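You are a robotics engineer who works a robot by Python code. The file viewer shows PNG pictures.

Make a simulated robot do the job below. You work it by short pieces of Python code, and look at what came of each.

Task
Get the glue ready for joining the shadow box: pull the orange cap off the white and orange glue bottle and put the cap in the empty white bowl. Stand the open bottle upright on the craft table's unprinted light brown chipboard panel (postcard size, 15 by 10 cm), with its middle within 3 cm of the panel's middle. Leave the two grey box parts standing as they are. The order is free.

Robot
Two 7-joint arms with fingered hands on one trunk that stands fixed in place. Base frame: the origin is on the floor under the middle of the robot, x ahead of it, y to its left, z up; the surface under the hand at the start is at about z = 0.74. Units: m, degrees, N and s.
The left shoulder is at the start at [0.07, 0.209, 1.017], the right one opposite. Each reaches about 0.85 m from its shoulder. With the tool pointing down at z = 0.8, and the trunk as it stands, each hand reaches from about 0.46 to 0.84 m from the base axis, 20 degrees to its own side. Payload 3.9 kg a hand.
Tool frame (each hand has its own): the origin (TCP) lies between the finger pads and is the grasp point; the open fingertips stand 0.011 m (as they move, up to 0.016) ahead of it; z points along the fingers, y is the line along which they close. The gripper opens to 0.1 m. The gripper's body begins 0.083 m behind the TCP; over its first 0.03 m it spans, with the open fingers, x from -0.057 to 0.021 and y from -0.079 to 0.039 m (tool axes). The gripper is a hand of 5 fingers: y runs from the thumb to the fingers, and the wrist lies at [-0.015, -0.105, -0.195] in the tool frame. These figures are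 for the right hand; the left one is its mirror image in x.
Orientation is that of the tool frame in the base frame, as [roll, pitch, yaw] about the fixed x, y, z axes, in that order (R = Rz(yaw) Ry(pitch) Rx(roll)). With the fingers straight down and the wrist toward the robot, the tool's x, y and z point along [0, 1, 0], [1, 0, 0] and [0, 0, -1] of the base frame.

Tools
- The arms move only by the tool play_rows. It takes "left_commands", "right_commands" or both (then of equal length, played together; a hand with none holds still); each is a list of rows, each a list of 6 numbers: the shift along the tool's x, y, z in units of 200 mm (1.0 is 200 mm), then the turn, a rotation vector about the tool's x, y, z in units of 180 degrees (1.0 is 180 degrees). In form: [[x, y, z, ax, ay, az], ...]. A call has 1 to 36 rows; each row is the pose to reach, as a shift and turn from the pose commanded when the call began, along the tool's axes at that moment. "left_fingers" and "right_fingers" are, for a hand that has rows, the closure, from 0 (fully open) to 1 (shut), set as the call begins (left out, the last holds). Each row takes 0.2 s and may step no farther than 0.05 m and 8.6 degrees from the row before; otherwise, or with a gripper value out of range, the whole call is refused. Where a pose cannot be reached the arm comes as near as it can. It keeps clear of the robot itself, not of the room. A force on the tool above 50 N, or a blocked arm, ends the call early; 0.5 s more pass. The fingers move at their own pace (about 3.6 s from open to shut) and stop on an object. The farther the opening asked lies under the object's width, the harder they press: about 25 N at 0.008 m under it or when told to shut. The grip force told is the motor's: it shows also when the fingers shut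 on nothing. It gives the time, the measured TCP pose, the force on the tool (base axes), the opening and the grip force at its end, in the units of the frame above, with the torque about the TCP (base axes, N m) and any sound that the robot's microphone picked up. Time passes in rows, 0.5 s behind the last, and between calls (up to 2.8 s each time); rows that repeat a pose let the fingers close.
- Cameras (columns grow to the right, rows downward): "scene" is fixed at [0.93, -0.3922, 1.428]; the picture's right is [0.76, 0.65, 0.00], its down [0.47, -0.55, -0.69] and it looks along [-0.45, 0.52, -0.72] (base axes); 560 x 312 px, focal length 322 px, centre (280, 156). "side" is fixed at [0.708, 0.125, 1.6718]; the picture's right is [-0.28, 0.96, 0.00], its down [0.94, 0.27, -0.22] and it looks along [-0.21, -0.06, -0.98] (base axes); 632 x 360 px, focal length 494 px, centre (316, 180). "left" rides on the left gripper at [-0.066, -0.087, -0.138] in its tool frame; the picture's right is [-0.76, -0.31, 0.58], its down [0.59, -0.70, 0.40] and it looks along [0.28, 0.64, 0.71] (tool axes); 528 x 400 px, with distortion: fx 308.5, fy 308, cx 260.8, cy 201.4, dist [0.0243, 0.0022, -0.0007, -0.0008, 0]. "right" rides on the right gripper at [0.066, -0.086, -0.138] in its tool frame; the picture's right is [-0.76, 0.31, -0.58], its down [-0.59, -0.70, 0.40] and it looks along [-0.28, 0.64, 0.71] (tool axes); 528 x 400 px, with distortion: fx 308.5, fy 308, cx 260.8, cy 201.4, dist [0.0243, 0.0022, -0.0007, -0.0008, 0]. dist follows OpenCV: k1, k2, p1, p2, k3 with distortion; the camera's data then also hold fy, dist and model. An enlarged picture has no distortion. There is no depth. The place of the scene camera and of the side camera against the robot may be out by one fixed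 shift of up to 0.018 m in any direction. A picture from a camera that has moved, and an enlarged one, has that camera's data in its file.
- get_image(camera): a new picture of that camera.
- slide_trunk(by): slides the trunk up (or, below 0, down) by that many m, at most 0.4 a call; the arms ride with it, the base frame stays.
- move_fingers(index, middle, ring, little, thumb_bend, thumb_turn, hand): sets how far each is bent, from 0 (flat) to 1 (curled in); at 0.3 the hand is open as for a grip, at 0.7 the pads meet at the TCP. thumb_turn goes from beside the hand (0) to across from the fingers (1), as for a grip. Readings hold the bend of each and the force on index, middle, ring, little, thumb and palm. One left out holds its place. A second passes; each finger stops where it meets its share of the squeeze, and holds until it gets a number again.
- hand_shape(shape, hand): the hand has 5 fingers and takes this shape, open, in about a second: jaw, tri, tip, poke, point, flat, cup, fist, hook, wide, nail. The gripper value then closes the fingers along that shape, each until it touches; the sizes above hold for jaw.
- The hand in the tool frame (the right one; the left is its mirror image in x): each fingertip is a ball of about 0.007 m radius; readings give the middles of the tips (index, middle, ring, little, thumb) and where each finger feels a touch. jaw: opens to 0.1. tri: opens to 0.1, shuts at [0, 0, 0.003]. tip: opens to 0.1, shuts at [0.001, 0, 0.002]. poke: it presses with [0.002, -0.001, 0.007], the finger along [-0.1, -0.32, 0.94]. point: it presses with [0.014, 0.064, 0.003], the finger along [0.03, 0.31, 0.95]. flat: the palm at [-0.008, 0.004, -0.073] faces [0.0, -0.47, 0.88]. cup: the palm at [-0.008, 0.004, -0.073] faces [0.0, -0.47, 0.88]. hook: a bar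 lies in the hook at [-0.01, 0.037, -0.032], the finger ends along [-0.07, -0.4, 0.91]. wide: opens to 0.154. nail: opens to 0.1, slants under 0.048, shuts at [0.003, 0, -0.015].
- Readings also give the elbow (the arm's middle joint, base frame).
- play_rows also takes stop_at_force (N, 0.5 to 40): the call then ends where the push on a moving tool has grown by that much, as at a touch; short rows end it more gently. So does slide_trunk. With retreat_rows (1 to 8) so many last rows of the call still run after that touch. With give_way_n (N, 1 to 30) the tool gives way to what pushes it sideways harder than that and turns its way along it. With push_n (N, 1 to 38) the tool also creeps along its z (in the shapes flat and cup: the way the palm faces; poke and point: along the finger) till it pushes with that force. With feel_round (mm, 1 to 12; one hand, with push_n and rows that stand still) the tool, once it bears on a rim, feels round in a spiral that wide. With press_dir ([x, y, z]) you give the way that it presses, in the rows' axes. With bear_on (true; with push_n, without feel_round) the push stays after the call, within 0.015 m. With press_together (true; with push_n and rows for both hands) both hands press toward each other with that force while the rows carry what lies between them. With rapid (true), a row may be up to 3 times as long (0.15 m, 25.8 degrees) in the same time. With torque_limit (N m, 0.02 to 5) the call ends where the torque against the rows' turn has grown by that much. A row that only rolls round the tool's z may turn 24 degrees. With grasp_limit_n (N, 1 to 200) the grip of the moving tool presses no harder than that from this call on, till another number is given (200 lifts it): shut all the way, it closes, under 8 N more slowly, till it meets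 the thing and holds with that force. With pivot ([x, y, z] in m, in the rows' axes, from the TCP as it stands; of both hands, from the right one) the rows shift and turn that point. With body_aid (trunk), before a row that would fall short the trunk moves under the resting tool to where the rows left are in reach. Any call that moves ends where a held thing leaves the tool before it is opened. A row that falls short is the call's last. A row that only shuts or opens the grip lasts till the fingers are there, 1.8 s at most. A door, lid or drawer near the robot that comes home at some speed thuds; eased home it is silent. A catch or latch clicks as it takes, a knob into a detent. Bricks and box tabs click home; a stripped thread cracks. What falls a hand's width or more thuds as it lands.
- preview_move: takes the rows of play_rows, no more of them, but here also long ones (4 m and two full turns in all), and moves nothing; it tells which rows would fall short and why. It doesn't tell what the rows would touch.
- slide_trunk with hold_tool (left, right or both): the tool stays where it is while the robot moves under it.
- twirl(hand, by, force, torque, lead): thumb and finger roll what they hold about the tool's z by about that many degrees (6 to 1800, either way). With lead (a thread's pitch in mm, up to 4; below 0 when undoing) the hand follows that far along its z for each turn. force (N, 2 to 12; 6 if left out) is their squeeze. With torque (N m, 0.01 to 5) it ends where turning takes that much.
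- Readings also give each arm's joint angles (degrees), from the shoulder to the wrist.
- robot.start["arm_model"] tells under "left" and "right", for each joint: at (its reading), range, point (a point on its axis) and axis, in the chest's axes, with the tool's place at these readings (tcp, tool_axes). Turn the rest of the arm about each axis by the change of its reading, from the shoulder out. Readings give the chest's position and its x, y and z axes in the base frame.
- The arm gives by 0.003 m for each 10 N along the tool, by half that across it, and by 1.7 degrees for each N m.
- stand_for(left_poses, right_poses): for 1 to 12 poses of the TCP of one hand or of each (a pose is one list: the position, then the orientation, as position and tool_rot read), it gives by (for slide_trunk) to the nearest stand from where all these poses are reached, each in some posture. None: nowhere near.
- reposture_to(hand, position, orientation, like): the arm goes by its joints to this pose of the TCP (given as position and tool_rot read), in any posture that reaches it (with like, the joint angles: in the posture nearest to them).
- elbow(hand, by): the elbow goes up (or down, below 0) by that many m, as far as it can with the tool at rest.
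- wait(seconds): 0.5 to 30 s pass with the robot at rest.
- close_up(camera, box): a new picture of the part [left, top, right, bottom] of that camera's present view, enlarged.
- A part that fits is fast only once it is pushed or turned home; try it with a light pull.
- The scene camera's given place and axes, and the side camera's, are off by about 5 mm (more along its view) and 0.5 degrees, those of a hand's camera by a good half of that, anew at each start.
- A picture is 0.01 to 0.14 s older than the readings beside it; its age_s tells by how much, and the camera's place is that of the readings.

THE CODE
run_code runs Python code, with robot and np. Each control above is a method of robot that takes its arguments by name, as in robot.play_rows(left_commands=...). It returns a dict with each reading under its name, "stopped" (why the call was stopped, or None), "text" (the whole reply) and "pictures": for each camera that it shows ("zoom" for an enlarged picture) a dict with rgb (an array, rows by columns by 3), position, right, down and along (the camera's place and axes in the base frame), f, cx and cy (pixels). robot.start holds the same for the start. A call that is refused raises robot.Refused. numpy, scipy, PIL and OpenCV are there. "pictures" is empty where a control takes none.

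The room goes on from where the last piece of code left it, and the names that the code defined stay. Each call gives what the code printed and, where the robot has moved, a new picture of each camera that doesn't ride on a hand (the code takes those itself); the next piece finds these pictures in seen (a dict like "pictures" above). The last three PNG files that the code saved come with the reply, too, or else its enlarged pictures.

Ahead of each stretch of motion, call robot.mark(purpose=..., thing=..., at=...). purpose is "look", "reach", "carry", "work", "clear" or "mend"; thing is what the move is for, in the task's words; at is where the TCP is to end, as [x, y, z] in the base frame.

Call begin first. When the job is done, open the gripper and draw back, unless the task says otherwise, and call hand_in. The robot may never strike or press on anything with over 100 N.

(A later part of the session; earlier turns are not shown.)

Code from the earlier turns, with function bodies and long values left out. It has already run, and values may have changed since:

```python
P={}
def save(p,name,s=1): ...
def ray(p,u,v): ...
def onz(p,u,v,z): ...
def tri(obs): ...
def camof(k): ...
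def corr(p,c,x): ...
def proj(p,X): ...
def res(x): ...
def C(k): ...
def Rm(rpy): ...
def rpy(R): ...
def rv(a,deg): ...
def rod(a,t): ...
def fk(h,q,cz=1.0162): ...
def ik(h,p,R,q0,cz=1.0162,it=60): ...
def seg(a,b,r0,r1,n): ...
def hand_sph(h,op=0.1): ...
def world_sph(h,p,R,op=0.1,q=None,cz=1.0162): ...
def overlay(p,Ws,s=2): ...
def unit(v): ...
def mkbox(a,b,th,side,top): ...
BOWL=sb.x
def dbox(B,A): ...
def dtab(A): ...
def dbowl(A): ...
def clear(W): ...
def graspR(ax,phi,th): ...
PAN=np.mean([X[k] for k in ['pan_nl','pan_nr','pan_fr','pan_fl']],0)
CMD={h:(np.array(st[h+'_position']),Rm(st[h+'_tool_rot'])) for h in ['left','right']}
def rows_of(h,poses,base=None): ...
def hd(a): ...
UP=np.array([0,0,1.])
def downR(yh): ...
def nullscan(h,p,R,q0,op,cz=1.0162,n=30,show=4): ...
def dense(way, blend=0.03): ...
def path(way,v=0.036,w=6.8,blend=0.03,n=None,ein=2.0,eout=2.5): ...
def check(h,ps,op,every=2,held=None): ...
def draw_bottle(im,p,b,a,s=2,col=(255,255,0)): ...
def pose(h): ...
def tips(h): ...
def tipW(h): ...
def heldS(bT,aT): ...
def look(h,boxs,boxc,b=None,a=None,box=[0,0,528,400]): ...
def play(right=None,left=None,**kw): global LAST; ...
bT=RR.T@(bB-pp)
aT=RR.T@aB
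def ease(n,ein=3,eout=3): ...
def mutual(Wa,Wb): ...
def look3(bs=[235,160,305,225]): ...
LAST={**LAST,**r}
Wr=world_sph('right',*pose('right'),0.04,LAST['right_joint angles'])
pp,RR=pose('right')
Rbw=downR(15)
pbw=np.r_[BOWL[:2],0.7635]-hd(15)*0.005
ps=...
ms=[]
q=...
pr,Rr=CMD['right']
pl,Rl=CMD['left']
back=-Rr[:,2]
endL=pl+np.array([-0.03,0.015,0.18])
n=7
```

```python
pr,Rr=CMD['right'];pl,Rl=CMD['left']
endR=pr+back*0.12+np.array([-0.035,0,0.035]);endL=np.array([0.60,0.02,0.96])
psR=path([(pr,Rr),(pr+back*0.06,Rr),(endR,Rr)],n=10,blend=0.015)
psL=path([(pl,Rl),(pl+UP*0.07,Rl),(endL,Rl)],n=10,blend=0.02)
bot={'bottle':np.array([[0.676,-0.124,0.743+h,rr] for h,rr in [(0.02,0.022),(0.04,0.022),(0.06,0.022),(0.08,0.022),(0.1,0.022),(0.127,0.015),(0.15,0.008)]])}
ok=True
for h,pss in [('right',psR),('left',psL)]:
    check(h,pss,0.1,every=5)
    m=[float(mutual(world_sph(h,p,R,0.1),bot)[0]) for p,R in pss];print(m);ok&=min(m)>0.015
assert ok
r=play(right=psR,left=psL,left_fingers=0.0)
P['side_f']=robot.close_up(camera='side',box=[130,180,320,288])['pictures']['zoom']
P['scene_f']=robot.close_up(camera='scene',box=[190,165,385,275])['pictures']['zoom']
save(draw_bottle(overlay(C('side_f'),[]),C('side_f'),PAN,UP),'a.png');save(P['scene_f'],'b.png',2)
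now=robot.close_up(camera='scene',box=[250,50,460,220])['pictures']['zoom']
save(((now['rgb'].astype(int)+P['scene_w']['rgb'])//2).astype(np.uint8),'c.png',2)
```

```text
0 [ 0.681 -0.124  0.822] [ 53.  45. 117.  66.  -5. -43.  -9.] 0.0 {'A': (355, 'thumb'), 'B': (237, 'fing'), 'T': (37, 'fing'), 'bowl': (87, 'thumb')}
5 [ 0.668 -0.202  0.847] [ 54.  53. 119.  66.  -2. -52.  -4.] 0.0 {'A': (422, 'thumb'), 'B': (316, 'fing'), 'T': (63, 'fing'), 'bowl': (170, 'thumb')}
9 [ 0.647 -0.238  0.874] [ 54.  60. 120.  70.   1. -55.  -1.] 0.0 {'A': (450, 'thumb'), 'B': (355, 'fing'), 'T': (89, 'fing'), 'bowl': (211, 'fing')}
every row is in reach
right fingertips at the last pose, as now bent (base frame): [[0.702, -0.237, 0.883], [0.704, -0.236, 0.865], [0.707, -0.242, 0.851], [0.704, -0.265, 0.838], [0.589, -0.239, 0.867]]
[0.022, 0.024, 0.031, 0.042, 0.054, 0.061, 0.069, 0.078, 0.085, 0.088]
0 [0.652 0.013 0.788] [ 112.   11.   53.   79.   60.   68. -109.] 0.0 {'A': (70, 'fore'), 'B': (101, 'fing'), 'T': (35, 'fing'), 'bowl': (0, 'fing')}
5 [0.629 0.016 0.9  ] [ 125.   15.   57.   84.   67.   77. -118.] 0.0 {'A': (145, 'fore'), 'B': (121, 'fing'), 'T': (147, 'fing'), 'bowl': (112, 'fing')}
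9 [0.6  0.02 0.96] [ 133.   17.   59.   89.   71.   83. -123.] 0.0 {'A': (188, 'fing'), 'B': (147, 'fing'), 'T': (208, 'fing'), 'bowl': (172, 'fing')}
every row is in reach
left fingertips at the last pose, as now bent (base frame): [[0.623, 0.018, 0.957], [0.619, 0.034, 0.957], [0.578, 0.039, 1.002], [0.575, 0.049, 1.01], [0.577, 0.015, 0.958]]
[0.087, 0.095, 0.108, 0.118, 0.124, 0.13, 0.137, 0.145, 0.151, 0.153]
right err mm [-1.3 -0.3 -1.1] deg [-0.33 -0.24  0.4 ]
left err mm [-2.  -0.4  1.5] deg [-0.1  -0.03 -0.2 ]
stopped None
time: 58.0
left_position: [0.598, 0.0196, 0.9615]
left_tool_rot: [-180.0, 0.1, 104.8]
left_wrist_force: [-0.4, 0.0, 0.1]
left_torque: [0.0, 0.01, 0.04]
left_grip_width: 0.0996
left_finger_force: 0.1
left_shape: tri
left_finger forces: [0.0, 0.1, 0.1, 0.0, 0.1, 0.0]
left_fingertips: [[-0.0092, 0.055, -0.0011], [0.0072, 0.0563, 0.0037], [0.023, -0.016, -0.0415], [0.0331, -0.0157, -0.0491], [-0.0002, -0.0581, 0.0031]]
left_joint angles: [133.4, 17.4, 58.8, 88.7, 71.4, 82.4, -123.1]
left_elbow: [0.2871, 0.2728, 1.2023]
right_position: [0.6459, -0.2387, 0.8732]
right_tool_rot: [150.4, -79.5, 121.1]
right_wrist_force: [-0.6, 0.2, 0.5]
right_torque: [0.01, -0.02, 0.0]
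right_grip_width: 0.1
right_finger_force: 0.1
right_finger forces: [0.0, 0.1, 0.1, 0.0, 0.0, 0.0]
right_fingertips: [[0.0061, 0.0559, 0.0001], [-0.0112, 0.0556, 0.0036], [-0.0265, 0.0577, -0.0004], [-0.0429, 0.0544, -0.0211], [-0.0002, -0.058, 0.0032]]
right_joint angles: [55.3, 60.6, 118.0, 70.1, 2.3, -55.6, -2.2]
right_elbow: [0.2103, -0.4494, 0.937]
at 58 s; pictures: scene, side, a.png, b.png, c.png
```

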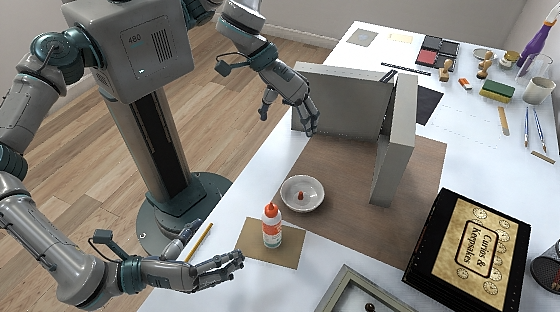

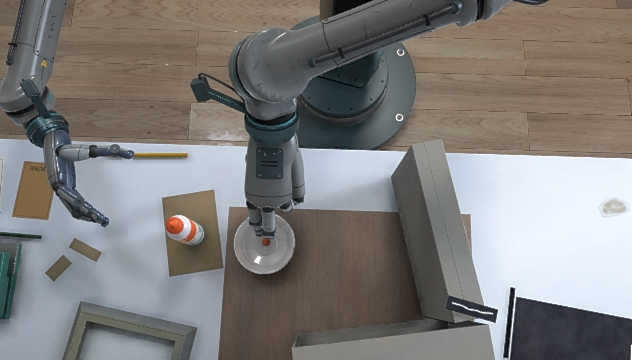

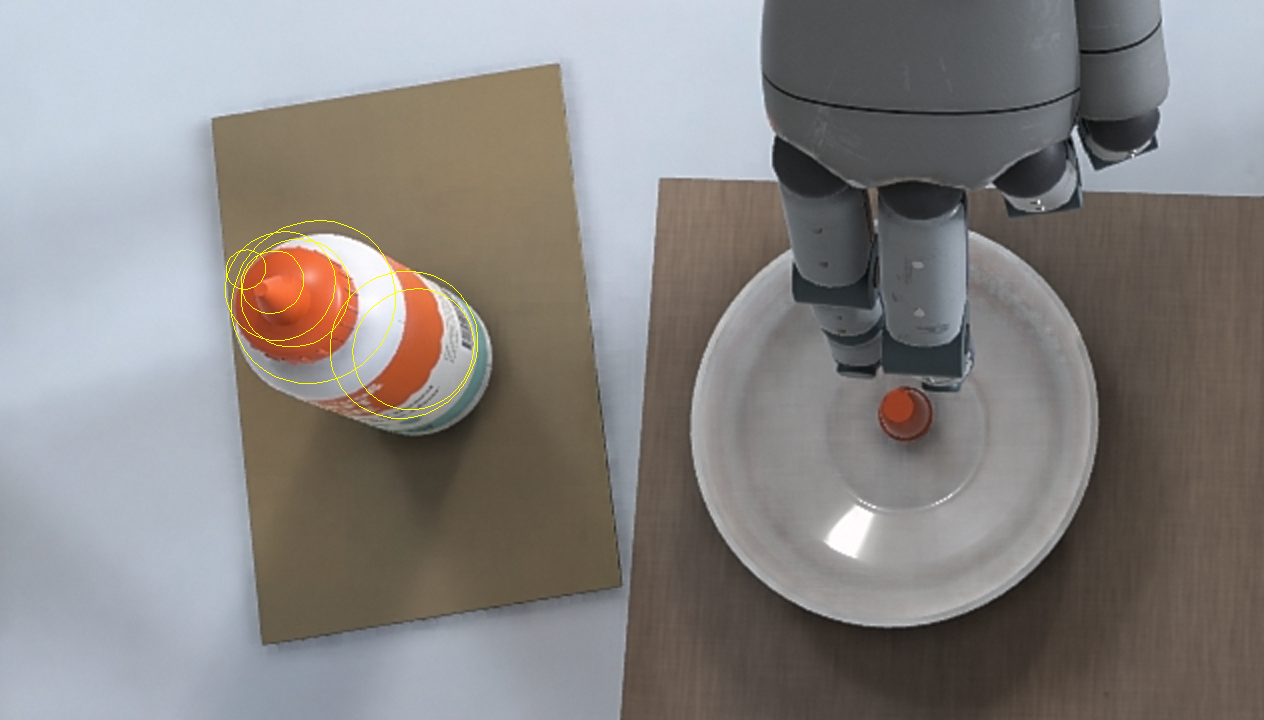

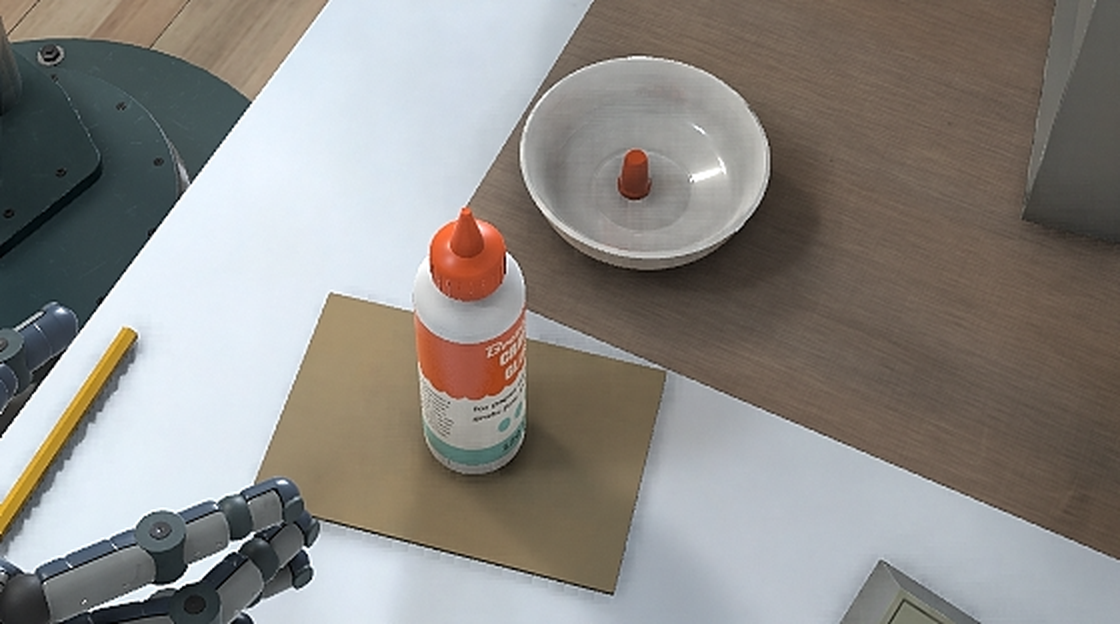

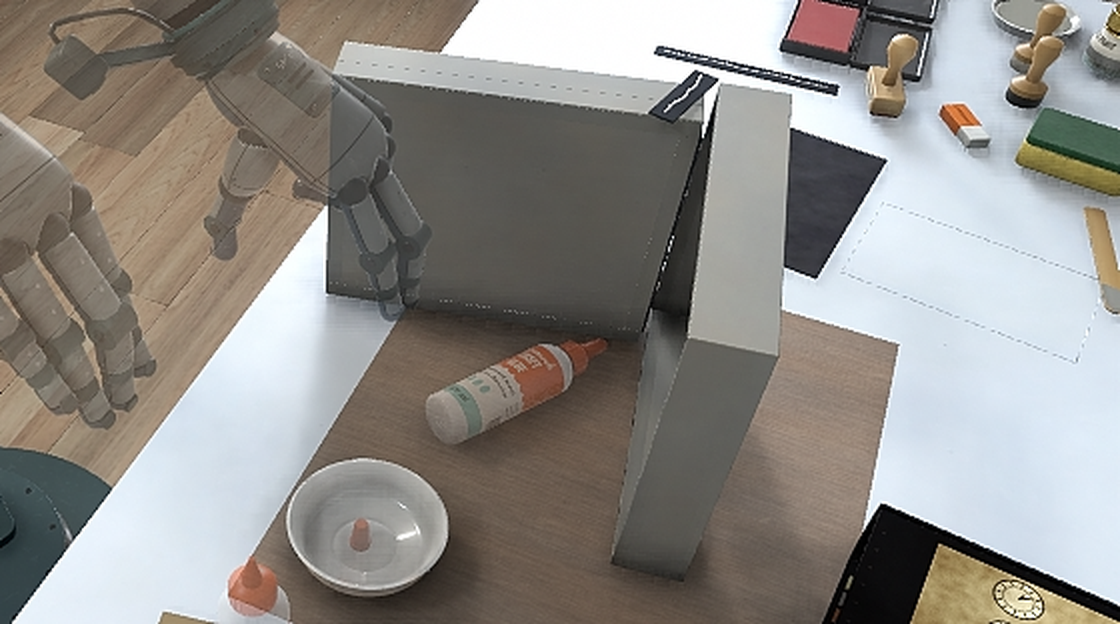

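Request:
hand_in()

```text
Handed in.
```

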